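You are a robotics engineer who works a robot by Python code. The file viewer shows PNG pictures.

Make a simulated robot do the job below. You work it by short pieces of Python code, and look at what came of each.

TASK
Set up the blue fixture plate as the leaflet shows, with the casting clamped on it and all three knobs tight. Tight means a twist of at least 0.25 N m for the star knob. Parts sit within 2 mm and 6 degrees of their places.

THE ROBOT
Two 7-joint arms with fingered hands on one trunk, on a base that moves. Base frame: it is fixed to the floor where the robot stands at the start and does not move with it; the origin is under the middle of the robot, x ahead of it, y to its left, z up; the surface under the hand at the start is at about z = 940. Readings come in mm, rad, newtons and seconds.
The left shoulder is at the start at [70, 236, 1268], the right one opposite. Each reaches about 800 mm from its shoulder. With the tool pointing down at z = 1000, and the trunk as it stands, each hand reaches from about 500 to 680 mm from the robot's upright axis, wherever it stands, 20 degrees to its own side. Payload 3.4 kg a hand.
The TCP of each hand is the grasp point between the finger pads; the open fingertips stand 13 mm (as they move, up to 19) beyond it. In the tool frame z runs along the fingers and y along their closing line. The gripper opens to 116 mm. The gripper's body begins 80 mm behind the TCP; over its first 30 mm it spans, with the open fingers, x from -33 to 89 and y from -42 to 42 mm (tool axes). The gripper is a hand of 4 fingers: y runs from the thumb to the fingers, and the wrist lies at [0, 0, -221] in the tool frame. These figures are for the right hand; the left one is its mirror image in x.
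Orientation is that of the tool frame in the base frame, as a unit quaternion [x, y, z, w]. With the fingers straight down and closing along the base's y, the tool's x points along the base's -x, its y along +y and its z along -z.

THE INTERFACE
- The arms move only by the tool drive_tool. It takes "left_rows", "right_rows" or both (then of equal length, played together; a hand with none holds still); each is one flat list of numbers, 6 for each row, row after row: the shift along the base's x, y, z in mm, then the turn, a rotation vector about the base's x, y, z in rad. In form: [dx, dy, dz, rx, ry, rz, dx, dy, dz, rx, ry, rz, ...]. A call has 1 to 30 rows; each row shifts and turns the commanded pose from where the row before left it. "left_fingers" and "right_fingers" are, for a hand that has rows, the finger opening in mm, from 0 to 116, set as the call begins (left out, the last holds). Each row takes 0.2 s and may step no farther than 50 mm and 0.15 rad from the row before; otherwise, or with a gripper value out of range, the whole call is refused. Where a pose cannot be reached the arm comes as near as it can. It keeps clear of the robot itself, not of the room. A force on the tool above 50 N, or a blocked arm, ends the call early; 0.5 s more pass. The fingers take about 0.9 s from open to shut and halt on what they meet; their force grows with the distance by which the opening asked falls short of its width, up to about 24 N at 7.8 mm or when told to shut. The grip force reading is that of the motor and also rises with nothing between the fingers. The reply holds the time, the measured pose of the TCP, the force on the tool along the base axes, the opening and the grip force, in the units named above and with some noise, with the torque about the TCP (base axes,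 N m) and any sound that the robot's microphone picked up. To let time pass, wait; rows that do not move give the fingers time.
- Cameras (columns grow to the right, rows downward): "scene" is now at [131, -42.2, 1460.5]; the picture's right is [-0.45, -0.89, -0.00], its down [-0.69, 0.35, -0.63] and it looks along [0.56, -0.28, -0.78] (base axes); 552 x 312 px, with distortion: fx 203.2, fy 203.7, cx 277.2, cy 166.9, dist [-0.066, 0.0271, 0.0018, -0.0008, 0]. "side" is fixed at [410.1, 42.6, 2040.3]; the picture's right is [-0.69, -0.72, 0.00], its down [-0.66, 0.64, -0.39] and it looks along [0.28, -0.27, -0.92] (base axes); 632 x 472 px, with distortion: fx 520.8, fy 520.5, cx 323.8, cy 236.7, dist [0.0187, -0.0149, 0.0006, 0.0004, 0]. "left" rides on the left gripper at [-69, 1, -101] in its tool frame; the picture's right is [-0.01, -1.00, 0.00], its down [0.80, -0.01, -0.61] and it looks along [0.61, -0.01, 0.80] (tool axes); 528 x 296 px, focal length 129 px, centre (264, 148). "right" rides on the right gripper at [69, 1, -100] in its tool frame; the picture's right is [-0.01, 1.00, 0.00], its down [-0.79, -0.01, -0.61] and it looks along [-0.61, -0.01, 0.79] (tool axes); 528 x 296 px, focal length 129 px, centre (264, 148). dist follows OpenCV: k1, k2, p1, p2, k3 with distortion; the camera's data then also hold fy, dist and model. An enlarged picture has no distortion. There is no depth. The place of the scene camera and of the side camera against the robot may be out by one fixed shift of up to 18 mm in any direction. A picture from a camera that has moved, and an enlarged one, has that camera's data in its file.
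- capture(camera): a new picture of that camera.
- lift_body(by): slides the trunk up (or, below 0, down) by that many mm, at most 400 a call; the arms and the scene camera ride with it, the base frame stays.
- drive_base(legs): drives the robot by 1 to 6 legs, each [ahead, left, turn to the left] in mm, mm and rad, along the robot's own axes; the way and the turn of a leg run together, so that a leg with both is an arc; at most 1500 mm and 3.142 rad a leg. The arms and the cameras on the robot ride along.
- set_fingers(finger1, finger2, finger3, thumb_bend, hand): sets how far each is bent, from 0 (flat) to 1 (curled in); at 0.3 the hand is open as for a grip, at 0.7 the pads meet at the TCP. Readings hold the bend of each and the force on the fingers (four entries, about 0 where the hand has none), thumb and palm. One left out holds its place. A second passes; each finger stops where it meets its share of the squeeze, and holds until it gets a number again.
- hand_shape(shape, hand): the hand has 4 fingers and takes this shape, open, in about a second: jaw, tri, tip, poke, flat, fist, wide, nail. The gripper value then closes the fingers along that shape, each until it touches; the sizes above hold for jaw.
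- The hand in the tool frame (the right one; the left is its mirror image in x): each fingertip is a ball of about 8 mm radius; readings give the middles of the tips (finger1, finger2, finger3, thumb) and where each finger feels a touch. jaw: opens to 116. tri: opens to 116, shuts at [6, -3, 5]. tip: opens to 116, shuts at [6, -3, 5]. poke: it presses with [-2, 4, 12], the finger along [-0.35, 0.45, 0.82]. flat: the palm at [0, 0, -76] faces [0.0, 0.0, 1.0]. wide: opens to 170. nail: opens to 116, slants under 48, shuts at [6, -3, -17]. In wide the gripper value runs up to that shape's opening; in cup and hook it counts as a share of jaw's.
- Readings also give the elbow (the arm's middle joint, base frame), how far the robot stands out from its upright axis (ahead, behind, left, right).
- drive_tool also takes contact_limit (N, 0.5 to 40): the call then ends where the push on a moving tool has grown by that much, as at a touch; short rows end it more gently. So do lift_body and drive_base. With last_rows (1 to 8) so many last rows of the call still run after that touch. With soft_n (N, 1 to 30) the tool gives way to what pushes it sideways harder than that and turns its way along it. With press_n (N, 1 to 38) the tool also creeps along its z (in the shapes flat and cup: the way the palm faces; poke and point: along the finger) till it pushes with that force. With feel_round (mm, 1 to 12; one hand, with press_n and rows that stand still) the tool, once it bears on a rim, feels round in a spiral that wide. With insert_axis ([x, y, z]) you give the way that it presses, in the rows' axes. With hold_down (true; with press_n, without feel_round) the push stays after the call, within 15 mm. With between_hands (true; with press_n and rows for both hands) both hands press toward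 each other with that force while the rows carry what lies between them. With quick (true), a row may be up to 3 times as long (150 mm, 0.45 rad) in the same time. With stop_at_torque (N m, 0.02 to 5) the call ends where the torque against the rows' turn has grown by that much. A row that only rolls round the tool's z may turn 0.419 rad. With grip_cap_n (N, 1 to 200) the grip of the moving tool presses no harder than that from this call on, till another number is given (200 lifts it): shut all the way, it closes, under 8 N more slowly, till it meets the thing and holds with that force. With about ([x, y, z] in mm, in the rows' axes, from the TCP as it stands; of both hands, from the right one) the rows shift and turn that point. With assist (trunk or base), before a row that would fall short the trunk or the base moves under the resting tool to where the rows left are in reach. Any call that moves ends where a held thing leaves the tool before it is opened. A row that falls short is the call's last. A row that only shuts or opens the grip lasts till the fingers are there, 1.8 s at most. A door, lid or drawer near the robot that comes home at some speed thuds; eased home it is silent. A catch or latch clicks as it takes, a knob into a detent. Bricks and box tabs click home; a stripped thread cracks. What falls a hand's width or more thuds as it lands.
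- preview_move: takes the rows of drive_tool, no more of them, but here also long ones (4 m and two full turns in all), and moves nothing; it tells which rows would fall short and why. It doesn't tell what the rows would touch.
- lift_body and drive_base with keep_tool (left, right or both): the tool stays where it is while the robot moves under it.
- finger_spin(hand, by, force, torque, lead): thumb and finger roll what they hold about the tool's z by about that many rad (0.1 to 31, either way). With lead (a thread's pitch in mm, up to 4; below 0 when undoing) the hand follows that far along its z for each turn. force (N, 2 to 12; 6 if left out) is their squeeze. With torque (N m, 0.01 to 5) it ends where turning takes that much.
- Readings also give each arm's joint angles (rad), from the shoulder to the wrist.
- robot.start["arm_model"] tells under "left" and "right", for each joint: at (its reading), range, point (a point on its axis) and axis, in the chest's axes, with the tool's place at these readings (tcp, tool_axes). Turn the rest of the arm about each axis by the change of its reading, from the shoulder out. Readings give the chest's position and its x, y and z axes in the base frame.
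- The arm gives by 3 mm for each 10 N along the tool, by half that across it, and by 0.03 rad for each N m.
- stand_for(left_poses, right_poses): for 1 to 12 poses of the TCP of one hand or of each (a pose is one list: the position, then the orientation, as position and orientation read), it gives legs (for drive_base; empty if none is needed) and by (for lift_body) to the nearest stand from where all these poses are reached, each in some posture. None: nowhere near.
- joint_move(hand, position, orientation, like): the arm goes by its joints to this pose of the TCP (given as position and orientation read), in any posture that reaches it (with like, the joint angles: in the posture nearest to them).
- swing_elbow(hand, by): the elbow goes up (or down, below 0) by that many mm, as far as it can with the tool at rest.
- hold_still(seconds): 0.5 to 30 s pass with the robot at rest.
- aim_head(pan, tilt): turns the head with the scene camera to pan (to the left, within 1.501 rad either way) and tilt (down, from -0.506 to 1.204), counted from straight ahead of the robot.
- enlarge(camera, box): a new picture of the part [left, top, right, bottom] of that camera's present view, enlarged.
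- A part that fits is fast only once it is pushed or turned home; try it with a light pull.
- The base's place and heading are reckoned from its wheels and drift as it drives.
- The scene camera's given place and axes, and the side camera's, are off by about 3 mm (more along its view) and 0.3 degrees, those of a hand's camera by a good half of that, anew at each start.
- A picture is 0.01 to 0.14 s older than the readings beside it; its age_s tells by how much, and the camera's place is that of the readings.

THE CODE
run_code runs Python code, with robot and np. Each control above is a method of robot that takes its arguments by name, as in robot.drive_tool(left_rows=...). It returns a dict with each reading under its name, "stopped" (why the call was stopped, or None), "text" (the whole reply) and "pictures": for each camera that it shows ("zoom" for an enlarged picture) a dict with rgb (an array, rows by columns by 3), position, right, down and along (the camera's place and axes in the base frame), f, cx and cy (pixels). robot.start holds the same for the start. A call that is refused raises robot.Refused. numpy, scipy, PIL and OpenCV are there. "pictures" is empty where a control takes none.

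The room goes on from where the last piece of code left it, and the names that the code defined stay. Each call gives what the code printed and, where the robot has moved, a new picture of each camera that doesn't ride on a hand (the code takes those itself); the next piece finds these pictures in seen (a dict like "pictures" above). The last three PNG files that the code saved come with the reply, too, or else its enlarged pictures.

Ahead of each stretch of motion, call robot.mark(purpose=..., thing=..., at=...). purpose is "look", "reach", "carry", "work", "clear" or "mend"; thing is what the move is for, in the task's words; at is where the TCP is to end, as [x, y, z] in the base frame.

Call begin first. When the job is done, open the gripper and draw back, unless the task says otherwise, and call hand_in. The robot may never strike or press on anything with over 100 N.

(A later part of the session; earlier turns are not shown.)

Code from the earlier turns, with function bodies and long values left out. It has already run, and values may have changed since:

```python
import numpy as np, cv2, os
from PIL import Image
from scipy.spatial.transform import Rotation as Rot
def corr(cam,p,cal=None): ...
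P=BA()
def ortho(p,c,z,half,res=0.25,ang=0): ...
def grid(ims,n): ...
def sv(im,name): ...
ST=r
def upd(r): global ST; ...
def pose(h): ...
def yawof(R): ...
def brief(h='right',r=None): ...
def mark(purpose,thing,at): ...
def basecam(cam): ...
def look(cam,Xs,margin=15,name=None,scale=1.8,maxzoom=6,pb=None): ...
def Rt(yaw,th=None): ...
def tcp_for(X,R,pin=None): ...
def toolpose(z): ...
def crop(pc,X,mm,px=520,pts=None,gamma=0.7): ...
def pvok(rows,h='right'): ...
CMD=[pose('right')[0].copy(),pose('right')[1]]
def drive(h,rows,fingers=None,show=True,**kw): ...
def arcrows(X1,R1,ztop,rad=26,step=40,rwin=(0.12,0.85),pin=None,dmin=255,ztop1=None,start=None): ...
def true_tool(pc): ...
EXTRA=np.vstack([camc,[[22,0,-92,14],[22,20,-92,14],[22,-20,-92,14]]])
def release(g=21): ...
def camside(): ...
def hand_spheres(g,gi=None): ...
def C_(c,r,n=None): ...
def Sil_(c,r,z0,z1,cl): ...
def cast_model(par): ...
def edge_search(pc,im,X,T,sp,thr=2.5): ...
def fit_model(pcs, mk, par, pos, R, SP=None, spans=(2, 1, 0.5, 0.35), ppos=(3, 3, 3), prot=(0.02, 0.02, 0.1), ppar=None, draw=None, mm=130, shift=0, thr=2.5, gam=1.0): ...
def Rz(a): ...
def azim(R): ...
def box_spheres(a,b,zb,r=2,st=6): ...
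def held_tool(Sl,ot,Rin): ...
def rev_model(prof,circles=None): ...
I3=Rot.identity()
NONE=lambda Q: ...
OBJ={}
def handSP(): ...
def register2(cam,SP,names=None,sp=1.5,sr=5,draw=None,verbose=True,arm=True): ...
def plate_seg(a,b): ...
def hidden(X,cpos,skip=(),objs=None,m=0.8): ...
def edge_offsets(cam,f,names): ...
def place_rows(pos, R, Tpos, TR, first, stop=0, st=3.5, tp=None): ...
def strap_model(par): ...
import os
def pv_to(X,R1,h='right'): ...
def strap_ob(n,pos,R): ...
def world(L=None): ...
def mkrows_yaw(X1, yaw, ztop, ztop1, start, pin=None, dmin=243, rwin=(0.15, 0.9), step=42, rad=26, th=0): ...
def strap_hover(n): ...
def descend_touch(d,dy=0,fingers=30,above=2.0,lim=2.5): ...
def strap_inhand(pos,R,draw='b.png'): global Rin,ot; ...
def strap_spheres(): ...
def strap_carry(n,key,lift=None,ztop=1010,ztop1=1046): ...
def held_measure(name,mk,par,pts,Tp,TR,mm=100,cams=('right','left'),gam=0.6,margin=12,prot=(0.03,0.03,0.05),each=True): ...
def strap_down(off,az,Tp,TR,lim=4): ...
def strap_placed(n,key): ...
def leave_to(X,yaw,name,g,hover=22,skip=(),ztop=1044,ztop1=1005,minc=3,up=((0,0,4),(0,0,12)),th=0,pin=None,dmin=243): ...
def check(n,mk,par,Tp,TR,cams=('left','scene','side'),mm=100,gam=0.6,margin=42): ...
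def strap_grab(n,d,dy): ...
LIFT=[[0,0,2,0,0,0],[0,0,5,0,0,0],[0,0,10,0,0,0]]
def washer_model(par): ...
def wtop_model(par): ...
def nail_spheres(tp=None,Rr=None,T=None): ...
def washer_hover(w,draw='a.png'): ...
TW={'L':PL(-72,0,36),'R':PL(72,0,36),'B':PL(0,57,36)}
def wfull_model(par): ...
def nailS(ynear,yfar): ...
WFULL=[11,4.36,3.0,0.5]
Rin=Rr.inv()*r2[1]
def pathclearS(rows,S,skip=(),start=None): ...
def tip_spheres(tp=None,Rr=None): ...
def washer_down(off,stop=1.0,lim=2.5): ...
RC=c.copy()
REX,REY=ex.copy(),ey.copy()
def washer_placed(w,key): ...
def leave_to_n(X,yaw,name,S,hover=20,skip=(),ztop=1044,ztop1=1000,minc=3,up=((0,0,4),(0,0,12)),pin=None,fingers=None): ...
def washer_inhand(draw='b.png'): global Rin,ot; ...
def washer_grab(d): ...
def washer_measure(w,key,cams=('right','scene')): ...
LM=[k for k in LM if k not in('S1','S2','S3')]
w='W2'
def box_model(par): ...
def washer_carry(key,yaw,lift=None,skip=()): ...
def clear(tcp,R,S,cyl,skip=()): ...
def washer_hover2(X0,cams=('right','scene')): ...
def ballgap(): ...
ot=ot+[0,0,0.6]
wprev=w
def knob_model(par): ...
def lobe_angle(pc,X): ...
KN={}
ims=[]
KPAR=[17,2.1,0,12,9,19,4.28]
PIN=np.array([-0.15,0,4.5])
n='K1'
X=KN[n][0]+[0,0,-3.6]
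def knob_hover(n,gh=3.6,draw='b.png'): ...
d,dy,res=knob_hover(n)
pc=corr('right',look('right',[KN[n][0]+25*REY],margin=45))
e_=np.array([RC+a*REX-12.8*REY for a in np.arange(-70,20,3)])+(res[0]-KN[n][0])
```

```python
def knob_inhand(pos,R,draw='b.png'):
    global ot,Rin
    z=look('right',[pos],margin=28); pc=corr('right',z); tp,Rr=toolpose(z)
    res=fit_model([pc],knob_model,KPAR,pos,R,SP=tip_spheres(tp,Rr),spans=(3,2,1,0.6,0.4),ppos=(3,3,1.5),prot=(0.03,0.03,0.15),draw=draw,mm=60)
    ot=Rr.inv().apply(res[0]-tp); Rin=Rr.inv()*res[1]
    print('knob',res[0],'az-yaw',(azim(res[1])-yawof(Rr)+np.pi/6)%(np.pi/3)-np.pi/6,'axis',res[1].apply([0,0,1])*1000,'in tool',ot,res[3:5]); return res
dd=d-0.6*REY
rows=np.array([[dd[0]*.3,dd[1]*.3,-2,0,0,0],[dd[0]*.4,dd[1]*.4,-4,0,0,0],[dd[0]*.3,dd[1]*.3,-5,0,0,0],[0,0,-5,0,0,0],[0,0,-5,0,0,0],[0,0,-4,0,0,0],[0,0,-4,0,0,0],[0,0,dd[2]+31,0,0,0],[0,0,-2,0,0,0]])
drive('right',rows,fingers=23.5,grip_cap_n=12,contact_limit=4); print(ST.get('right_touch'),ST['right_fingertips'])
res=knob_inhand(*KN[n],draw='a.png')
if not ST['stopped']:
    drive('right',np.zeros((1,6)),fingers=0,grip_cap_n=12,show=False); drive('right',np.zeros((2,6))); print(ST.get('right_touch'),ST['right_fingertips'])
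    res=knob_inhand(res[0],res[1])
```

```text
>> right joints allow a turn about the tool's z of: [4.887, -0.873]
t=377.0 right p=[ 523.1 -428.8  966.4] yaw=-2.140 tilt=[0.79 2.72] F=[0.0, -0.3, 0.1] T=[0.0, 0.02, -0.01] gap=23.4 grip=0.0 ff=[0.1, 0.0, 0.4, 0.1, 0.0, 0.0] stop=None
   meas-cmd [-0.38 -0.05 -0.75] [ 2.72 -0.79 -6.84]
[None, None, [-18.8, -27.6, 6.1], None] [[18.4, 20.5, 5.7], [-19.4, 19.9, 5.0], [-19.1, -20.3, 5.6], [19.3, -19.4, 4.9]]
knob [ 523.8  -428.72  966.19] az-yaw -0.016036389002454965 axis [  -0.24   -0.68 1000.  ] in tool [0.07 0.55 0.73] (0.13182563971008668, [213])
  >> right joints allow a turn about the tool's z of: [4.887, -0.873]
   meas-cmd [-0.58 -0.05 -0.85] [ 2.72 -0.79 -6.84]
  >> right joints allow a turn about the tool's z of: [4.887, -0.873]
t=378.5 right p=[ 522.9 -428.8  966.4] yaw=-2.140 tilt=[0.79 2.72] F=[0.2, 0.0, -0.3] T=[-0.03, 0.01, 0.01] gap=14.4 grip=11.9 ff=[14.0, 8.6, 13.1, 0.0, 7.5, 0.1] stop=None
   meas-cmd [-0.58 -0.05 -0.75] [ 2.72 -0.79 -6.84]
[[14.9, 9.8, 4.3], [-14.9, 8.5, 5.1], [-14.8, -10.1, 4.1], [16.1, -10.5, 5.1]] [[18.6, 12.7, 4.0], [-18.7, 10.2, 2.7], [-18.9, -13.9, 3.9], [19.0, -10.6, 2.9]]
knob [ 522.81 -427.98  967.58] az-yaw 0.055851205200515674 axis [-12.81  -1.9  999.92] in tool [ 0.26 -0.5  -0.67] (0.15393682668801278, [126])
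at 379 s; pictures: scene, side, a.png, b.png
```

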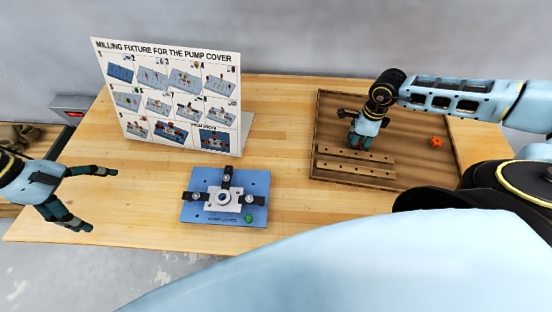

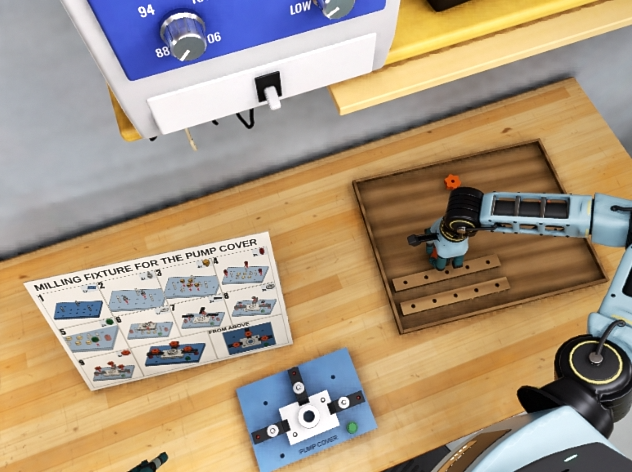

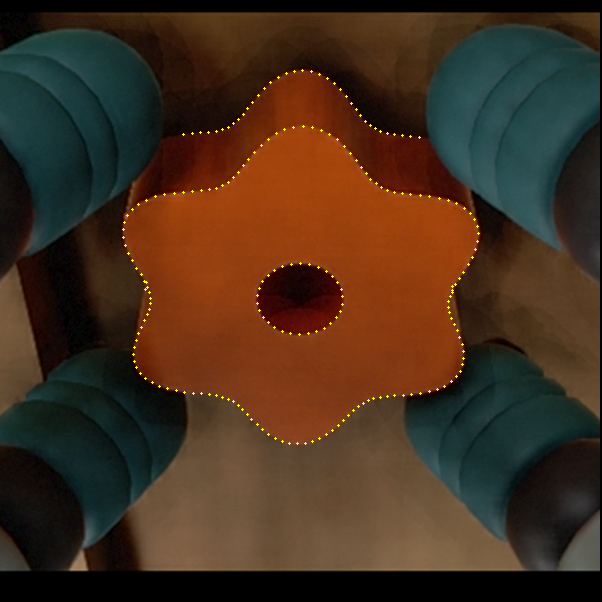

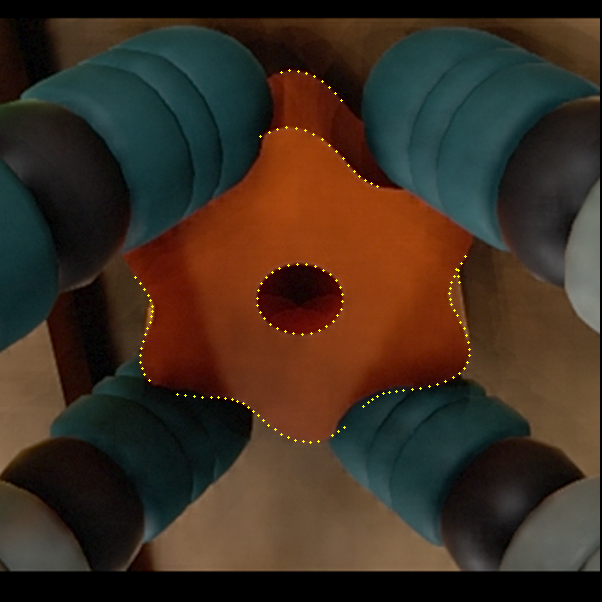

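```python
TK={k:np.r_[TW[k][:2],1016.3] for k in TW}
def tipS(y): return np.vstack([hand_spheres(2*(y-8)),EXTRA])
def knob_carry(n,key,yaw=5.62):
    R1=Rt(yaw,0); p,R=CMD; lift=np.array(LIFT,float); st=(p+lift[:,:3].sum(0),R)
    rows=arcrows(TK[key]+[0,0,21.5],R1,1015,ztop1=1056,start=st,dmin=243,pin=ot,rwin=(0.1,0.85),step=38,rad=20)
    rows=np.vstack([rows,[0,0,-2.5,0,0,0],np.zeros((1,6))])
    S=np.vstack([tipS(13),[np.r_[ot+[7*np.cos(a),7*np.sin(a),17],2] for a in np.arange(0,6.2,0.5)],[np.r_[ot+[0,0,17],2]],[np.r_[ot+[17*np.cos(a),17*np.sin(a),10],2] for a in np.arange(0,6.2,0.3)]])
    c=pathclearS(rows,S,(n,),st); c2=pathclearS(rows[:-4],S,(n,),st); rows=np.vstack([lift,rows]); ok=pvok(rows); print('clear',c,c2,ok,len(rows)); assert ok and c[0]>3
    mark('carry','star knob',tcp_for(TK[key]+[0,0,13],R1,ot)); r=drive('right',rows); print(ST.get('right_touch'),ST['right_fingertips'])
def knob_measure(n,key,cams=('right','left'),ppar=None,each=True,verbose=False,held=True,pos=None,R=None,mm=64):
    if held: tp,Rr=toolpose(basecam('right')); pos,R=tp+Rr.apply(ot),Rr*Rin
    OBJ[n]=(knob_model(KPAR),pos,R); SP=handSP(); pcs=[]
    for cam in cams:
        f=register2(cam,SP,LM,verbose=verbose); pcs.append(f(look(cam,[pos,pos-[0,0,25]],margin=24)))
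    if cams[0]=='right':
        tp,Rr=true_tool(pcs[0]); SP=np.vstack([tip_spheres(tp,Rr),SP[-6:]])
        if held: pos,R=tp+Rr.apply(ot),Rr*Rin
        print('tcp off axis',(tp-TK[key]).round(2),'tool z',(Rr.apply([0,0,1])[:2]*1000).round(1))
    for q in ([[pcs[0]]] if each else [])+[pcs]:
        res=fit_model(q,knob_model,KPAR,pos,R,SP=SP,spans=(2,1,0.6,0.4),ppos=(2,2,2),prot=(0.03,0.03,0.1),ppar=ppar if len(q)>1 else None,draw='a.png' if len(q)==len(pcs) else None,mm=mm)
        print('off',res[0]-TK[key],'axis',res[1].apply([0,0,1])[:2]*1000,'az',round(azim(res[1]),3),res[3:5],res[2] if ppar else '')
    return res
knob_carry(n,'L')
res=knob_measure(n,'L',ppar=[.01,.01,.01,.01,2,2,.01],verbose=True)
```

```text
arc rows 17 bow 0 wrist d 309.0 465.0
clear (np.float64(5.3), 'SL', 17) (np.float64(20.7), 'SB', 12) True 22
  >> right joints allow a turn about the tool's z of: [5.76, -0.524]
t=384.0 right p=[ 502.8   84.7 1036.2] yaw=-0.664 tilt=[-8.22  0.72] F=[-0.3, -0.6, -0.2] T=[0.03, -0.06, -0.03] gap=14.3 grip=11.9 ff=[14.8, 9.3, 14.1, 0.1, 8.1, 0.0] stop=None
   meas-cmd [-0.29  1.2   1.57] [ 0.71  8.22 -1.19]
[[15.4, 10.2, 4.2], [-15.1, 8.8, 5.4], [-15.3, -10.3, 4.4], [15.5, -9.3, 4.6]] [[18.6, 12.7, 4.0], [-18.7, 10.2, 2.7], [-18.9, -13.9, 3.9], [19.0, -10.0, 1.9]]
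right reg2 [('FL', 40), ('PA', 21), ('R1', 27), ('R3', 34), ('G', 139), ('eF1', 40), ('eF2', 40), ('eF3', 40), ('eR1', 29), ('eL1', 41), ('tSR', 20)] [-0.92  0.69 -0.37 -0.88  5.07 -0.97] med px 0.26
left reg2 [('BL', 40), ('FL', 40), ('PA', 47), ('R1', 69), ('R2', 62), ('G', 144), ('SB', 38), ('eF1', 40), ('eF2', 40), ('eF3', 40), ('eR1', 14), ('eB2', 28), ('eL2', 42), ('eL1', 41), ('tSL', 15)] [-0.06  0.6  -1.16 -1.91 -1.59  0.74] med px 0.22
tcp off axis [ 0.77  0.64 17.54] tool z [-11.6   1.5]
off [ 0.43  0.36 18.29] axis [ 11.52 -10.11] az 1.492 (0.18212240450113498, [124]) [17.    2.1   0.   12.    9.   19.    4.28]
off [-0.09  0.82 19.33] axis [11.25 -4.7 ] az 1.491 (0.15644985893805305, [131, 83]) [16.8   2.1   0.   12.    9.   18.66  4.28]
at 384 s; pictures: scene, side, a.png
```

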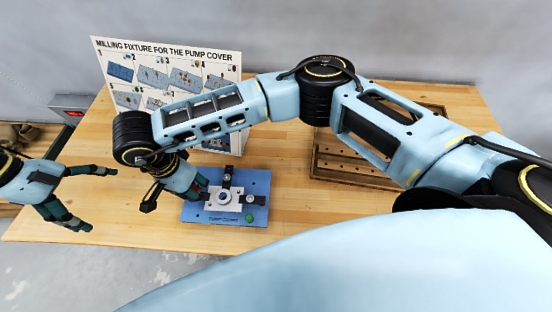

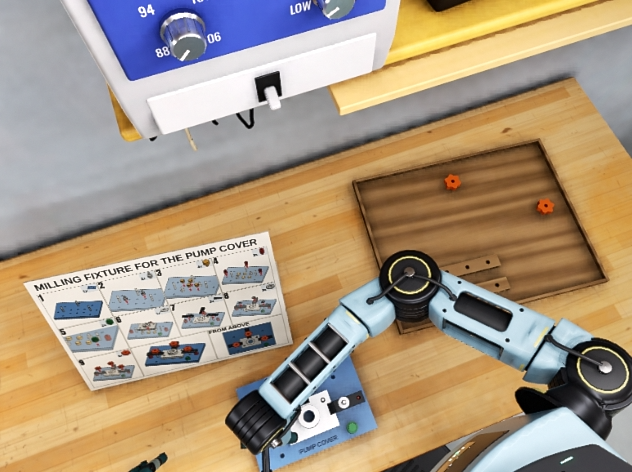

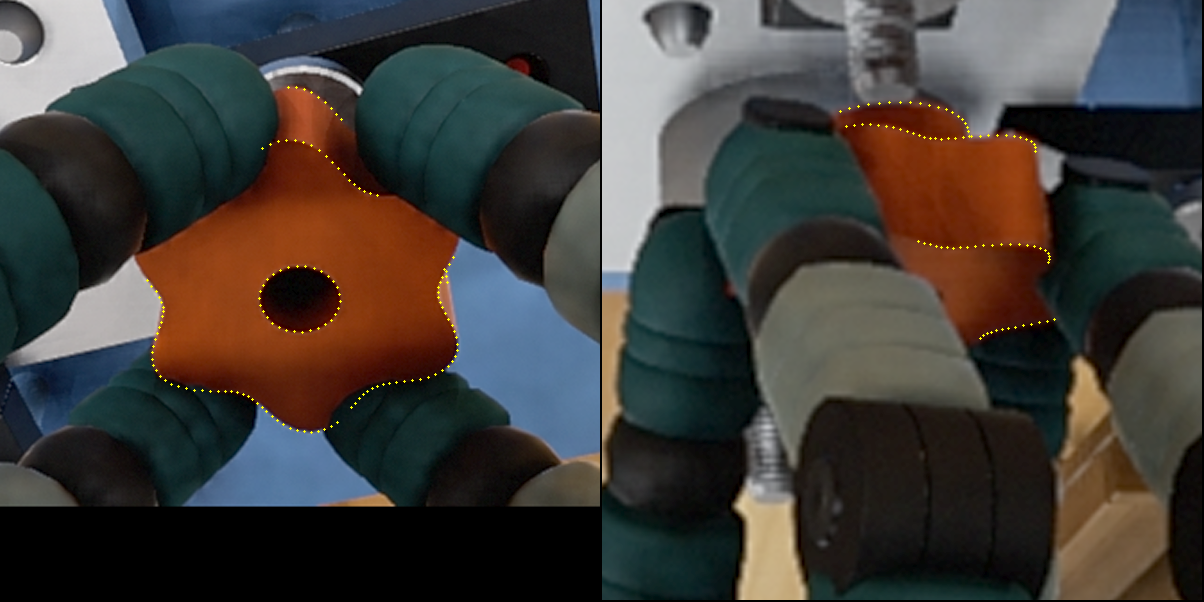

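```python
p0=pose('right')[0]
rows=np.array([[0.05,-0.3,-1.5,-0.001,-0.005,0],[0,-0.2,-2,0,-0.003,0]]+[[0,0,-1.2,0,0,0]]*10)
r=drive('right',rows,contact_limit=3); print('moved',pose('right')[0]-p0)
res=knob_measure(n,'L',each=False)
```

```text
>> right joints allow a turn about the tool's z of: [5.76, -0.524]
  >> stopped in row 12 (right hand): the force on the tool changed by as much as was asked; the commanded pose now lies on the row's line, as far along as the tool got
t=387.0 right p=[ 503.3   83.8 1020.1] yaw=-0.664 tilt=[1.96 5.67] F=[-2.9, -1.2, 1.0] T=[-0.05, 0.03, -0.02] gap=14.6 grip=12.4 ff=[16.1, 9.4, 16.5, 0.0, 9.2, 0.0] stop=stopped in row 12 (right hand): the force on the tool changed by as much as was asked; the commanded pose now lies on the row's line, as far along as the tool got
   (resync)
moved [  0.5  -0.9 -16.1]
tcp off axis [0.63 0.36 4.02] tool z [3.8 3. ]
off [-0.18  0.24  5.73] axis [ 1.64 -4.76] az 1.502 (0.28132433557793135, [135, 83])
at 387 s; pictures: scene, side, a.png
```

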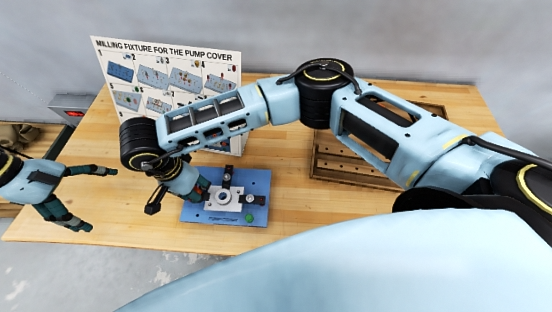

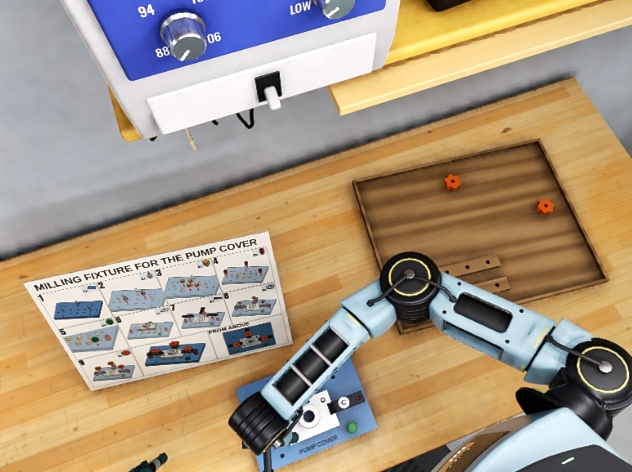

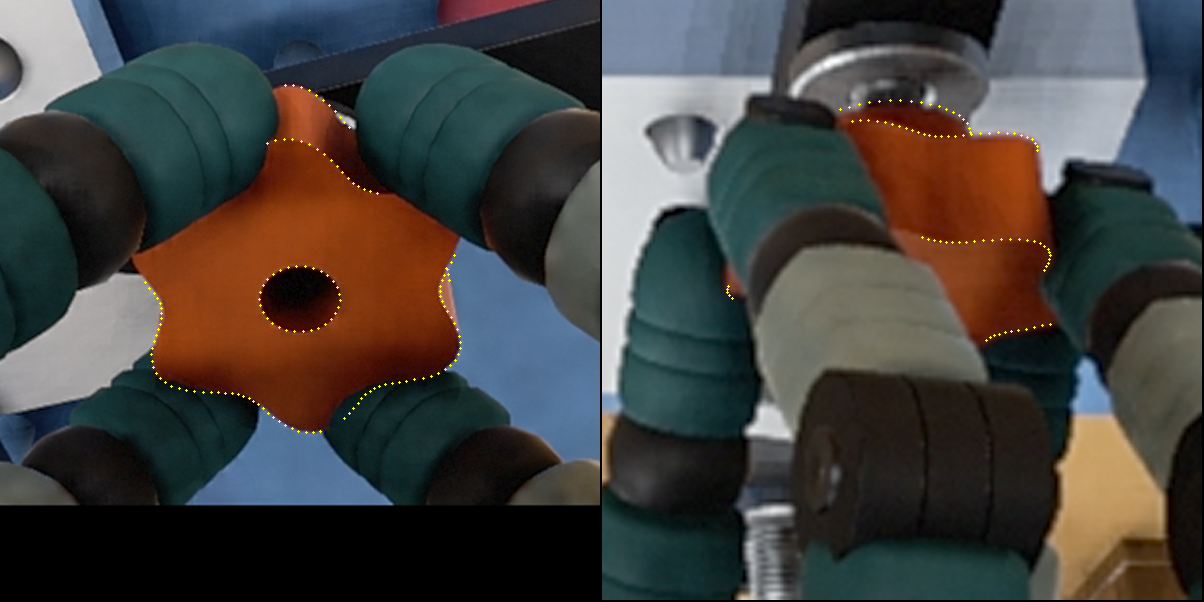

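```python
def roll_rows(ang,st=0.4,dz=0,ease=True):
    # ang>0: clockwise seen from above (tightening)
    zt=CMD[1].apply([0,0,1.]); a=abs(ang); n=int(np.ceil(a/st))+(1 if ease else 0); wv=np.ones(n)
    if ease and n>2: wv[0]=wv[-1]=0.5
    wv=wv/wv.sum()
    return np.array([np.r_[0,0,dz*k,zt*ang*k] for k in wv])
mark('work','star knob',tcp_for(TK['L'],CMD[1],ot))
p0=pose('right')[0]
drive('right',[[-0.5,-0.2,0,0,0,0],[0]*6,[0]*6],press_n=3); print('moved',pose('right')[0]-p0)
res=knob_measure(n,'L',each=False)
r=drive('right',roll_rows(2.094,0.2),press_n=3,stop_at_torque=0.15); print('moved',pose('right')[0]-p0); print(r['text'][:300])
res=knob_measure(n,'L',each=False)
```

```text
>> right joints allow a turn about the tool's z of: [5.76, -0.524]
t=388.2 right p=[ 503.2   83.7 1020.1] yaw=-0.664 tilt=[1.96 5.67] F=[-1.0, 1.8, 0.8] T=[-0.01, 0.01, -0.01] gap=14.8 grip=11.9 ff=[16.9, 9.3, 16.1, 0.0, 9.3, 0.1] stop=None
   (resync)
moved [-0.1 -0.1  0. ]
tcp off axis [0.55 0.26 4.05] tool z [4.4 3.7]
off [-0.18  0.23  5.76] axis [ 3.8  -3.05] az 1.501 (0.2622446354636725, [129, 83]) 
  >> right joints allow a turn about the tool's z of: [3.665, -2.618]
t=391.3 right p=[ 503.    82.4 1019.6] yaw=-2.761 tilt=[-6.27  0.83] F=[-3.7, -0.3, 4.9] T=[0.01, -0.02, 0.08] gap=14.6 grip=12.3 ff=[16.1, 10.7, 18.8, 0.0, 10.7, 0.0] stop=None
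   (resync)
moved [-0.3 -1.4 -0.5]
t: 391.3
left_position: [540.4, 289.2, 1076.1]
left_orientation: [-0.542, 0.828, -0.08, -0.124]
left_wrist_force: [-0.3, -0.1, -0.8]
left_wrist_torque: [0.0, 0.02, -0.01]
left_finger_gap: 115.8
left_finger_force: 0.1
left_shape: jaw
left_bend: [0.3, 0.3, 0.3, 0.3]
left_finger forces: [0.0, 0.1, 0.0,
tcp off axis [ 0.44 -0.58  3.71] tool z [-9.4 -0.8]
off [ 0.21 -0.    5.14] axis [ 2.27 -1.83] az -0.58 (0.22770756784393387, [127, 99])
at 391 s; pictures: scene, side, a.png
```

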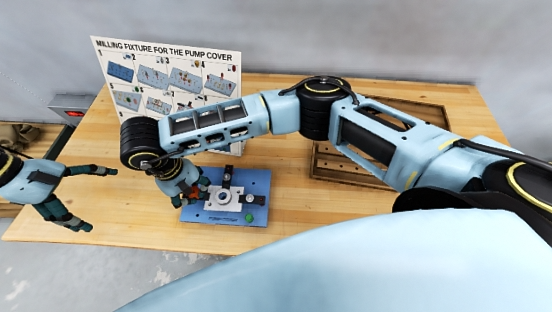

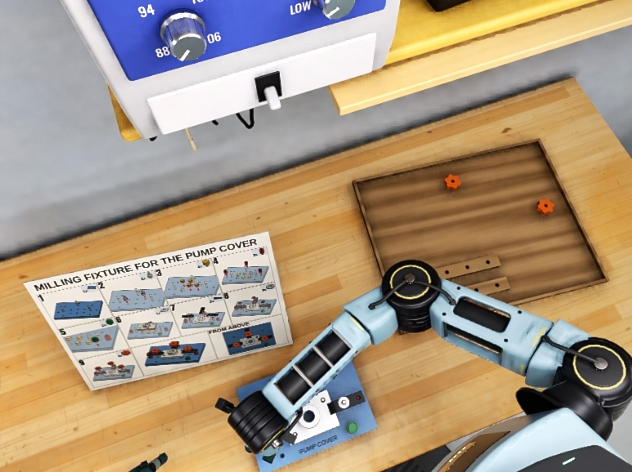

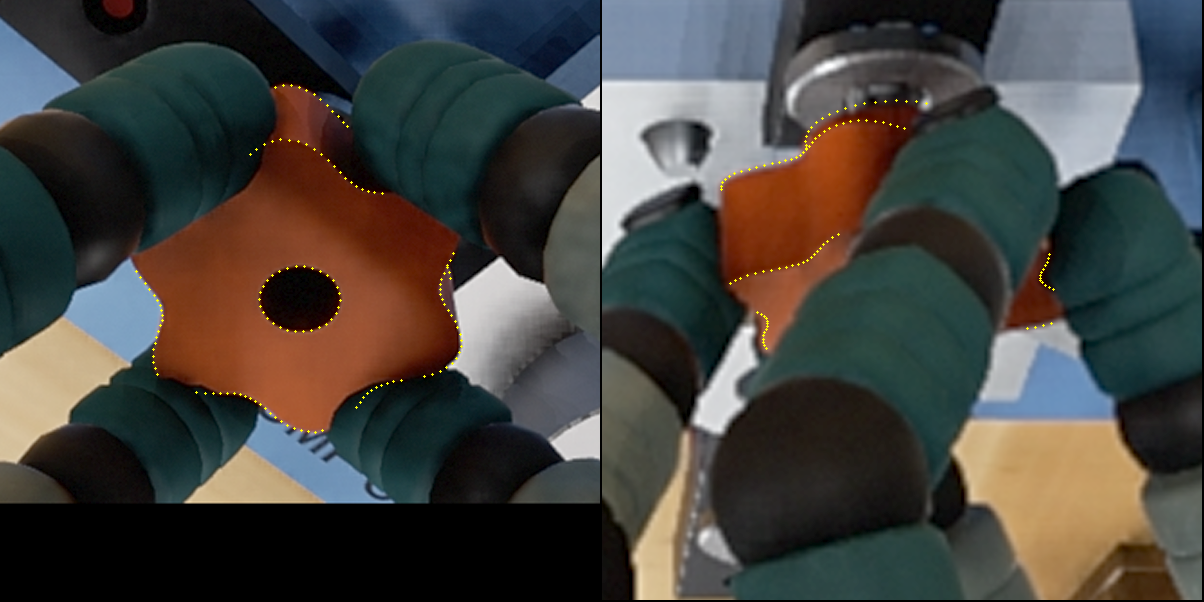

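```python
def unroll(): return yawof(CMD[1])%(2*np.pi)
r=drive('right',roll_rows(3.1416,0.33),press_n=2.5,stop_at_torque=0.2); print('moved',pose('right')[0]-p0,unroll())
res=knob_measure(n,'L',each=False)
```

```text
>> right joints allow a turn about the tool's z of: [0.524, -5.76]
t=394.2 right p=[ 502.9   84.2 1019.5] yaw=0.378 tilt=[-7.86 -1.5 ] F=[-1.3, 2.7, 2.1] T=[-0.03, -0.03, 0.03] gap=14.7 grip=11.8 ff=[18.1, 11.1, 17.4, 0.0, 10.9, 0.0] stop=None
   (resync)
moved [-0.4  0.4 -0.6] 0.37832035436959954
tcp off axis [ 0.08 -0.01  2.75] tool z [-9.6 -2.4]
off [-0.28  0.08  4.68] axis [ 7.28 -1.27] az 2.571 (0.2591311061585264, [131, 97])
at 394 s; pictures: scene, side, a.png
```

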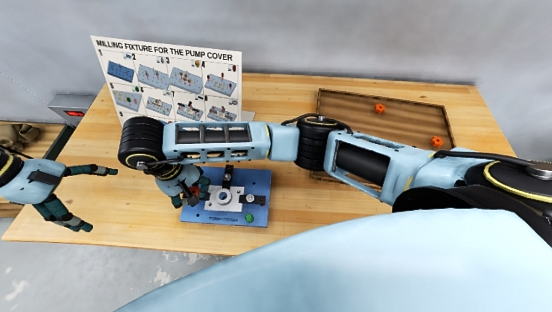

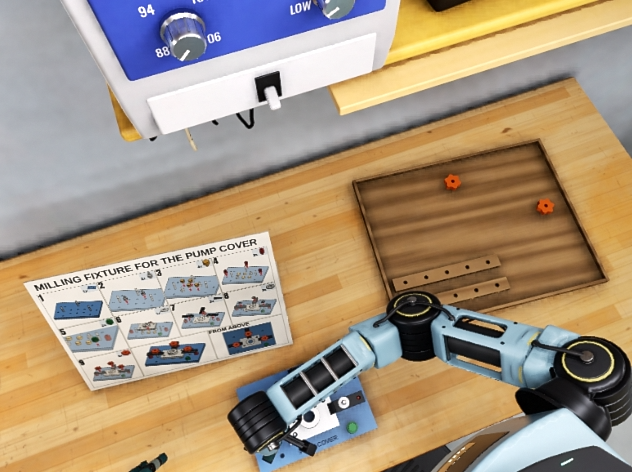

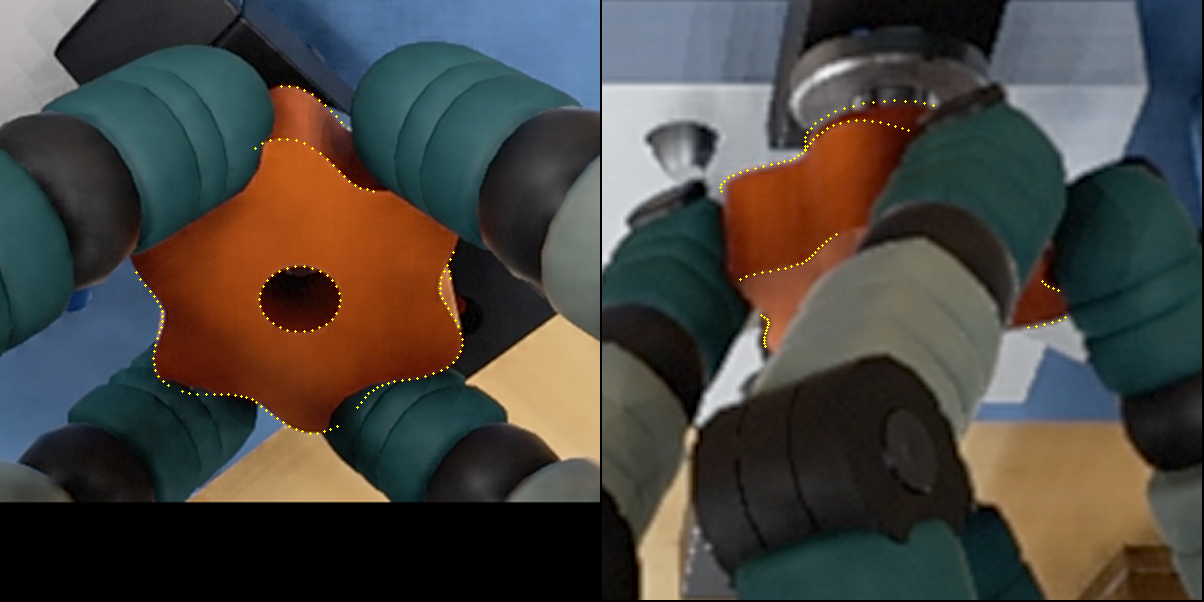

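```python
YW=0.378
def roll_rows(ang,st=0.4,ease=True):
    a=abs(ang); n=int(np.ceil(a/st-1e-6))+(1 if ease else 0); wv=np.ones(n)
    if ease and n>2: wv[0]=wv[-1]=0.5
    wv=wv/wv.sum(); return np.array([[0,0,0,0,0,-ang*k] for k in wv])
def short():
    print('  t',ST['t'],'yaw %.2f'%(yawof(pose('right')[1])%(2*np.pi)),'z',ST['right_position'][2],'F',ST['right_wrist_force'],'T',ST['right_wrist_torque'],'gap',ST['right_finger_gap'],'ff',ST['right_finger forces'],ST['stopped'])
import io,contextlib
def qdrive(*a,**k):
    b=io.StringIO()
    with contextlib.redirect_stdout(b): r=drive('right',*a,show=False,**k)
    for l in b.getvalue().splitlines():
        if '>>' in l and 'joints allow' not in l and 'stopped in row' not in l: print(l)
    short(); return r
def regrip(back=5.236,cap=12,g=30,shift=(0,0,0)):
    rows=np.vstack([np.r_[shift,0,0,0],roll_rows(-back,0.405)])
    qdrive(rows,fingers=g)
    qdrive(np.zeros((1,6)),fingers=0,grip_cap_n=cap)
def stroke(ang=5.236,st=0.405,tq=0.2,press=2.5):
    return qdrive(roll_rows(ang,st),press_n=press,stop_at_torque=tq)
def kheight(n,key):
    tp,Rr=toolpose(basecam('right')); knob_inhand(tp+Rr.apply(ot),Rr*Rin); return knob_measure(n,key,each=False)
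regrip(); stroke(); res=kheight(n,'L')
```

```text
t 398.5 yaw 5.62 z 1017.7 F [0.1, -0.4, 0.5] T [0.0, 0.05, 0.03] gap 29.6 ff [0.0, 0.0, 0.1, 0.0, 0.0, 0.0] None
  t 399.7 yaw 5.62 z 1018.0 F [-1.2, -0.1, -1.0] T [-0.01, -0.02, 0.04] gap 15.1 ff [7.8, 5.9, 6.8, 0.0, 7.1, 0.0] None
  t 403.2 yaw 0.38 z 1014.2 F [-1.6, 2.4, 3.5] T [0.03, 0.01, 0.07] gap 15.3 ff [16.1, 12.7, 14.5, 0.0, 11.4, 0.0] None
knob [ 503.9    82.52 1020.85] az-yaw 0.10752880739277948 axis [  1.9   -3.04 999.99] in tool [ 0.22  0.11 -4.12] (0.17016466179783085, [186])
tcp off axis [ 0.14  0.13 -0.79] tool z [-7.6 -0.3]
off [-0.19  0.1   3.54] axis [2.66 0.52] az 2.574 (0.1720534455883976, [184, 80])
at 403 s; pictures: scene, side, b.png, a.png
```

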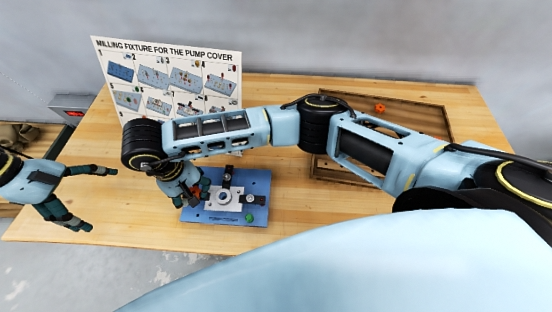

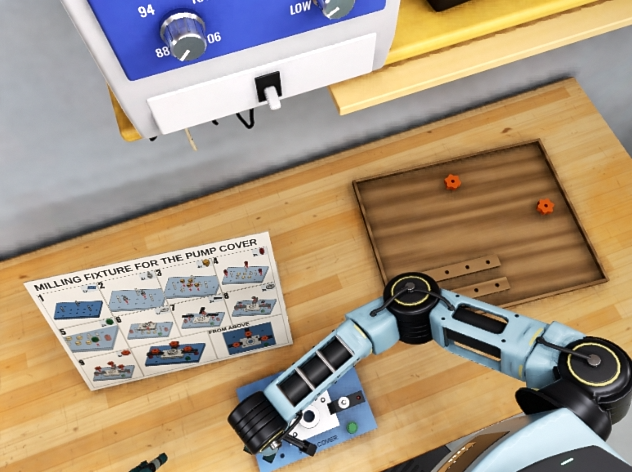

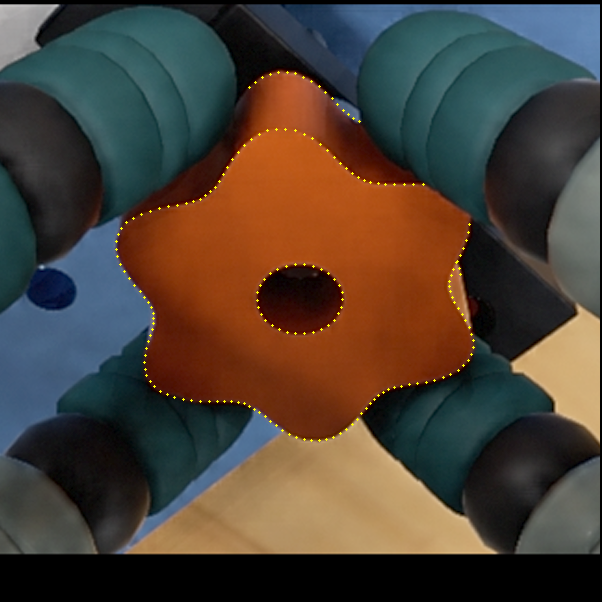

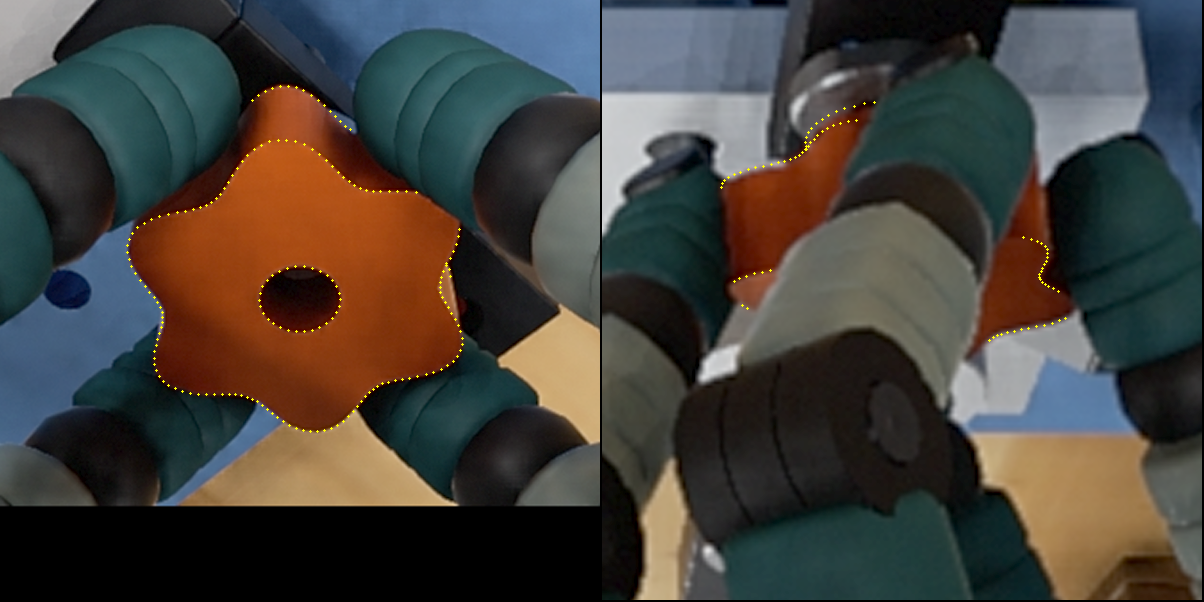

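```python
def zshift(want=-2.0): return want-ot[2]+3.2
regrip(shift=(0,0,zshift()),g=28); r=stroke(); res=kheight(n,'L')
if not r['stopped']:
    regrip(shift=(0,0,zshift()),g=28); r=stroke(); res=kheight(n,'L')
```

```text
t 406.8 yaw 5.62 z 1019.4 F [-0.2, -0.3, -0.3] T [0.0, -0.01, 0.03] gap 27.2 ff [0.1, 0.1, 0.0, 0.0, 0.1, 0.0] None
  t 407.9 yaw 5.62 z 1019.3 F [0.5, 1.7, 0.8] T [0.0, -0.01, 0.03] gap 16.1 ff [4.6, 5.0, 3.3, 0.0, 5.1, 0.0] None
  t 411.3 yaw 0.38 z 1016.6 F [-0.4, 2.8, 1.0] T [0.04, 0.01, 0.01] gap 14.4 ff [14.6, 14.0, 9.8, 0.0, 11.4, 0.1] None
knob [ 503.11   83.78 1018.87] az-yaw 0.08414726870347289 axis [  1.77  -3.01 999.99] in tool [ 0.88  0.29 -0.88] (0.17595080468954485, [165])
tcp off axis [0.83 0.24 1.4 ] tool z [-8.3 -0.7]
off [-0.24  0.11  2.55] axis [ 4.23 -0.99] az 2.555 (0.1866452512456054, [166, 94]) 
  t 415.0 yaw 5.62 z 1017.9 F [-0.2, -0.6, 0.4] T [0.0, 0.04, 0.02] gap 29.4 ff [0.1, 0.0, 0.1, 0.1, 0.0, 0.0] None
  t 416.2 yaw 5.62 z 1017.3 F [-1.2, 0.0, -0.5] T [0.02, 0.02, 0.05] gap 14.8 ff [8.1, 6.7, 6.1, 0.0, 8.0, 0.0] None
  t 419.7 yaw 0.38 z 1016.3 F [1.0, 2.9, 3.4] T [-0.01, 0.02, 0.02] gap 14.9 ff [16.3, 12.5, 11.7, 0.0, 11.6, 0.1] None
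knob [ 503.19   83.46 1017.38] az-yaw 0.1048393821707524 axis [  4.72  -4.71 999.98] in tool [ 1.43  0.61 -1.78] (0.14585474238582685, [180])
tcp off axis [ 1.45  0.1  -0.49] tool z [-9.2 -1. ]
off [-0.17  0.1   1.49] axis [ 5.03 -1.65] az 2.574 (0.1714183519491956, [180, 79])
at 420 s; pictures: scene, side, b.png, a.png
```

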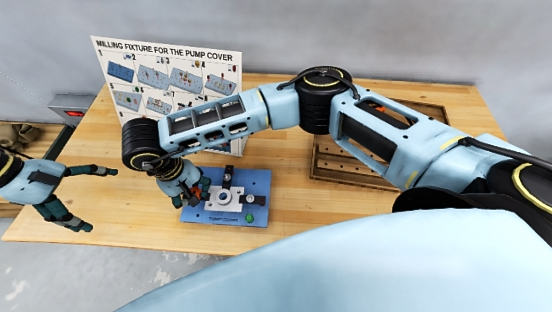

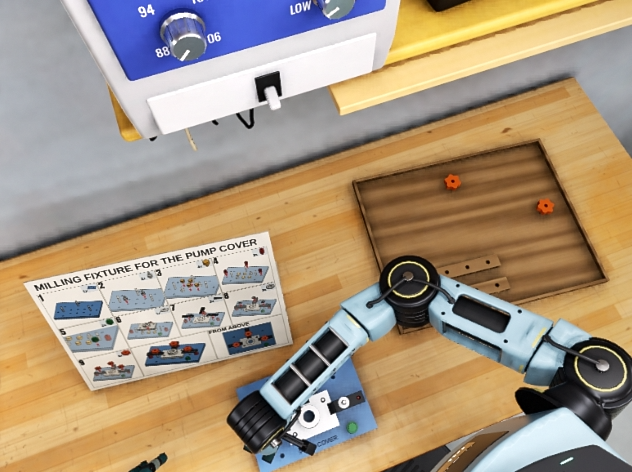

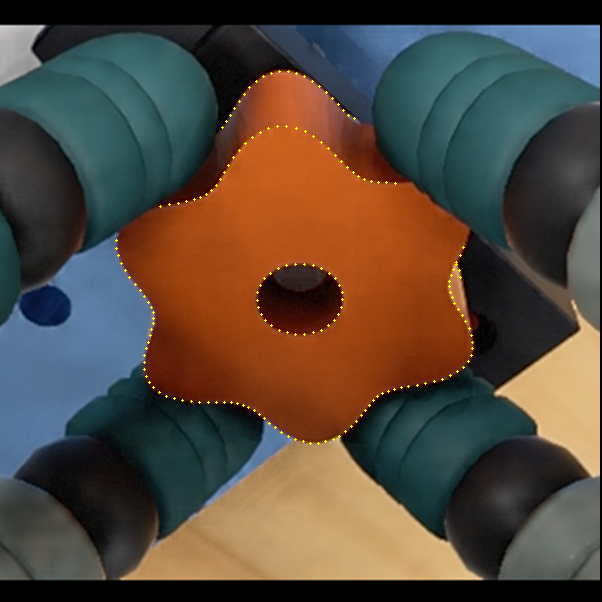

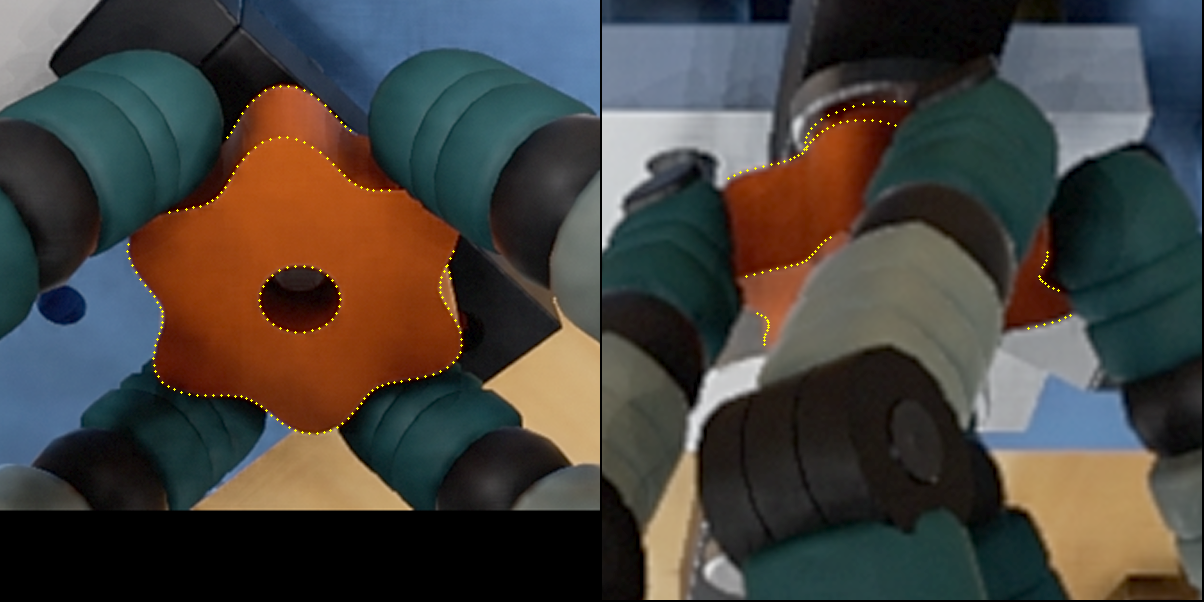

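```python
regrip(shift=(-1.1,-0.1,zshift()),g=28,cap=16); r=stroke(st=0.25,tq=0.15); res=kheight(n,'L')
```

```text
t 423.2 yaw 5.62 z 1018.3 F [-0.3, 0.4, -0.4] T [-0.04, -0.02, 0.03] gap 28.8 ff [0.1, 0.0, 0.0, 0.0, 0.0, 0.0] None
  t 424.6 yaw 5.62 z 1019.0 F [0.1, 2.0, 0.4] T [0.0, -0.01, -0.03] gap 16.2 ff [10.5, 9.6, 10.0, 0.1, 8.5, 0.0] None
  t 430.0 yaw 0.39 z 1015.8 F [0.3, 2.3, 0.3] T [0.04, -0.02, 0.14] gap 16.6 ff [23.8, 14.7, 22.8, 0.1, 12.3, 0.0] stopped in row 22 (right hand): the torque grew by the amount asked; the commanded pose is now the measured one
knob [ 503.77   83.44 1017.14] az-yaw 0.2156316190740165 axis [  4.41  -9.37 999.95] in tool [-0.08 -0.32 -0.61] (0.18260784847463635, [129])
tcp off axis [-0.14  0.42 -0.5 ] tool z [-8.7 -2.4]
off [-0.12  0.08  0.42] axis [ 8.11 -5.27] az 2.697 (0.25143004259096036, [130, 86])
at 430 s; pictures: scene, side, b.png, a.png
```

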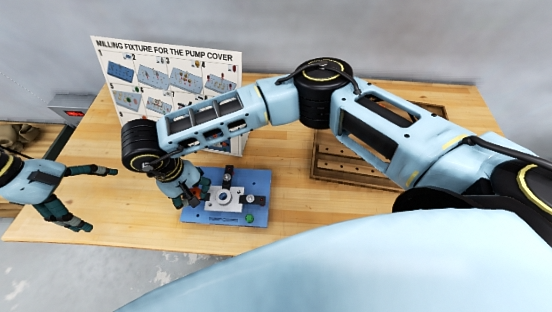

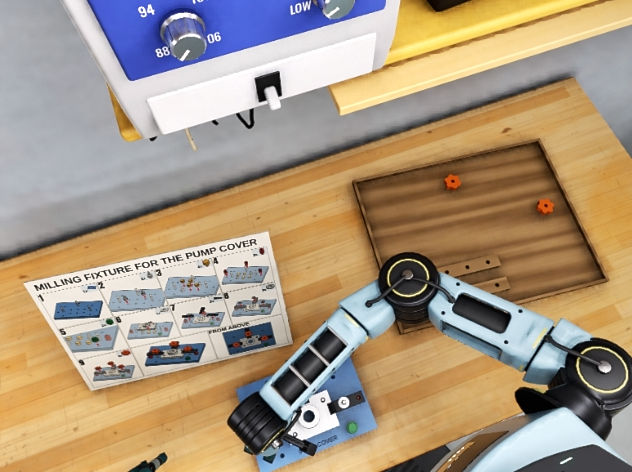

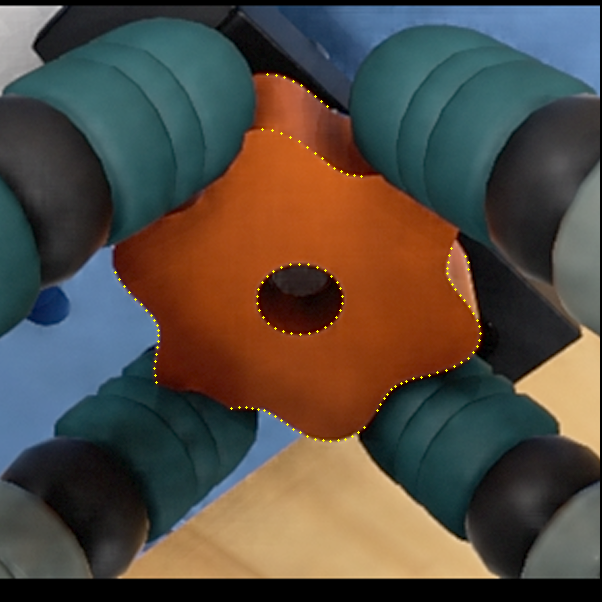

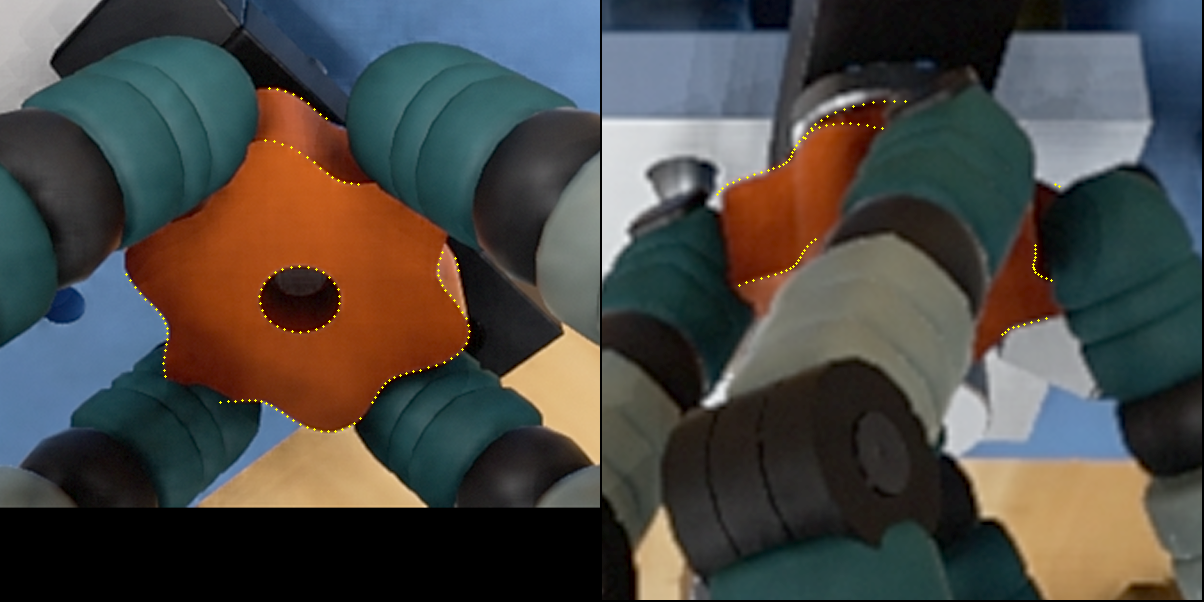

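```python
def tighten(n,key,tq=0.45,ang=1.74,st=0.06):
    a0=azim(knob_inhand(toolpose(basecam('right'))[0]+CMD[1].apply(ot),CMD[1]*Rin)[1])
    r=qdrive(roll_rows(ang,st,ease=False),stop_at_torque=tq); 
    tp,Rr=toolpose(basecam('right')); res=knob_inhand(tp+Rr.apply(ot),Rr*Rin); print('knob turned',(a0-azim(res[1])+np.pi)%(2*np.pi)-np.pi); return r
regrip(back=2.094+0.19,shift=(0,0,1.5),g=28,cap=24); qdrive(np.zeros((3,6)))
Rin=Rot.from_rotvec([0,0,0.19])*Rin
r=tighten(n,'L'); print([l for l in r['text'].splitlines() if 'sound' in l.lower() or 'stopped' in l])
```

```text
t 432.1 yaw 2.68 z 1017.5 F [0.4, -0.9, -0.2] T [-0.01, 0.02, 0.01] gap 27.7 ff [0.1, 0.0, 0.0, 0.0, 0.1, 0.1] None
  t 434.3 yaw 2.67 z 1015.9 F [0.4, -1.7, 0.1] T [-0.03, 0.03, -0.01] gap 11.6 ff [15.9, 17.7, 23.5, 0.0, 22.6, 0.0] None
  t 435.0 yaw 2.67 z 1015.7 F [0.2, -3.3, 0.3] T [-0.01, 0.06, 0.0] gap 12.0 ff [22.8, 22.8, 29.8, 0.1, 25.9, 0.0] None
knob [ 502.71   83.58 1016.94] az-yaw 0.06254223148633986 axis [  -0.1     0.61 1000.  ] in tool [-0.55 -0.47 -0.54] (0.15865066329155378, [118])
  t 441.6 yaw 1.52 z 1015.2 F [1.5, 0.2, -0.3] T [0.06, 0.02, 0.24] gap 11.7 ff [41.8, 30.0, 42.5, 0.0, 30.9, 0.0] stopped in row 21 (right hand): the torque grew by the amount asked; the commanded pose is now the measured one
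knob [ 503.49   83.46 1016.23] az-yaw 0.17773646596635906 axis [   1.27   -2.28 1000.  ] in tool [-0.2  -0.42 -0.72] (0.13926319463182443, [121])
knob turned 1.0389150702651033
['stopped in row 21 (right hand): the torque grew by the amount asked; the commanded pose is now the measured one']
at 442 s; pictures: scene, side, b.png
```

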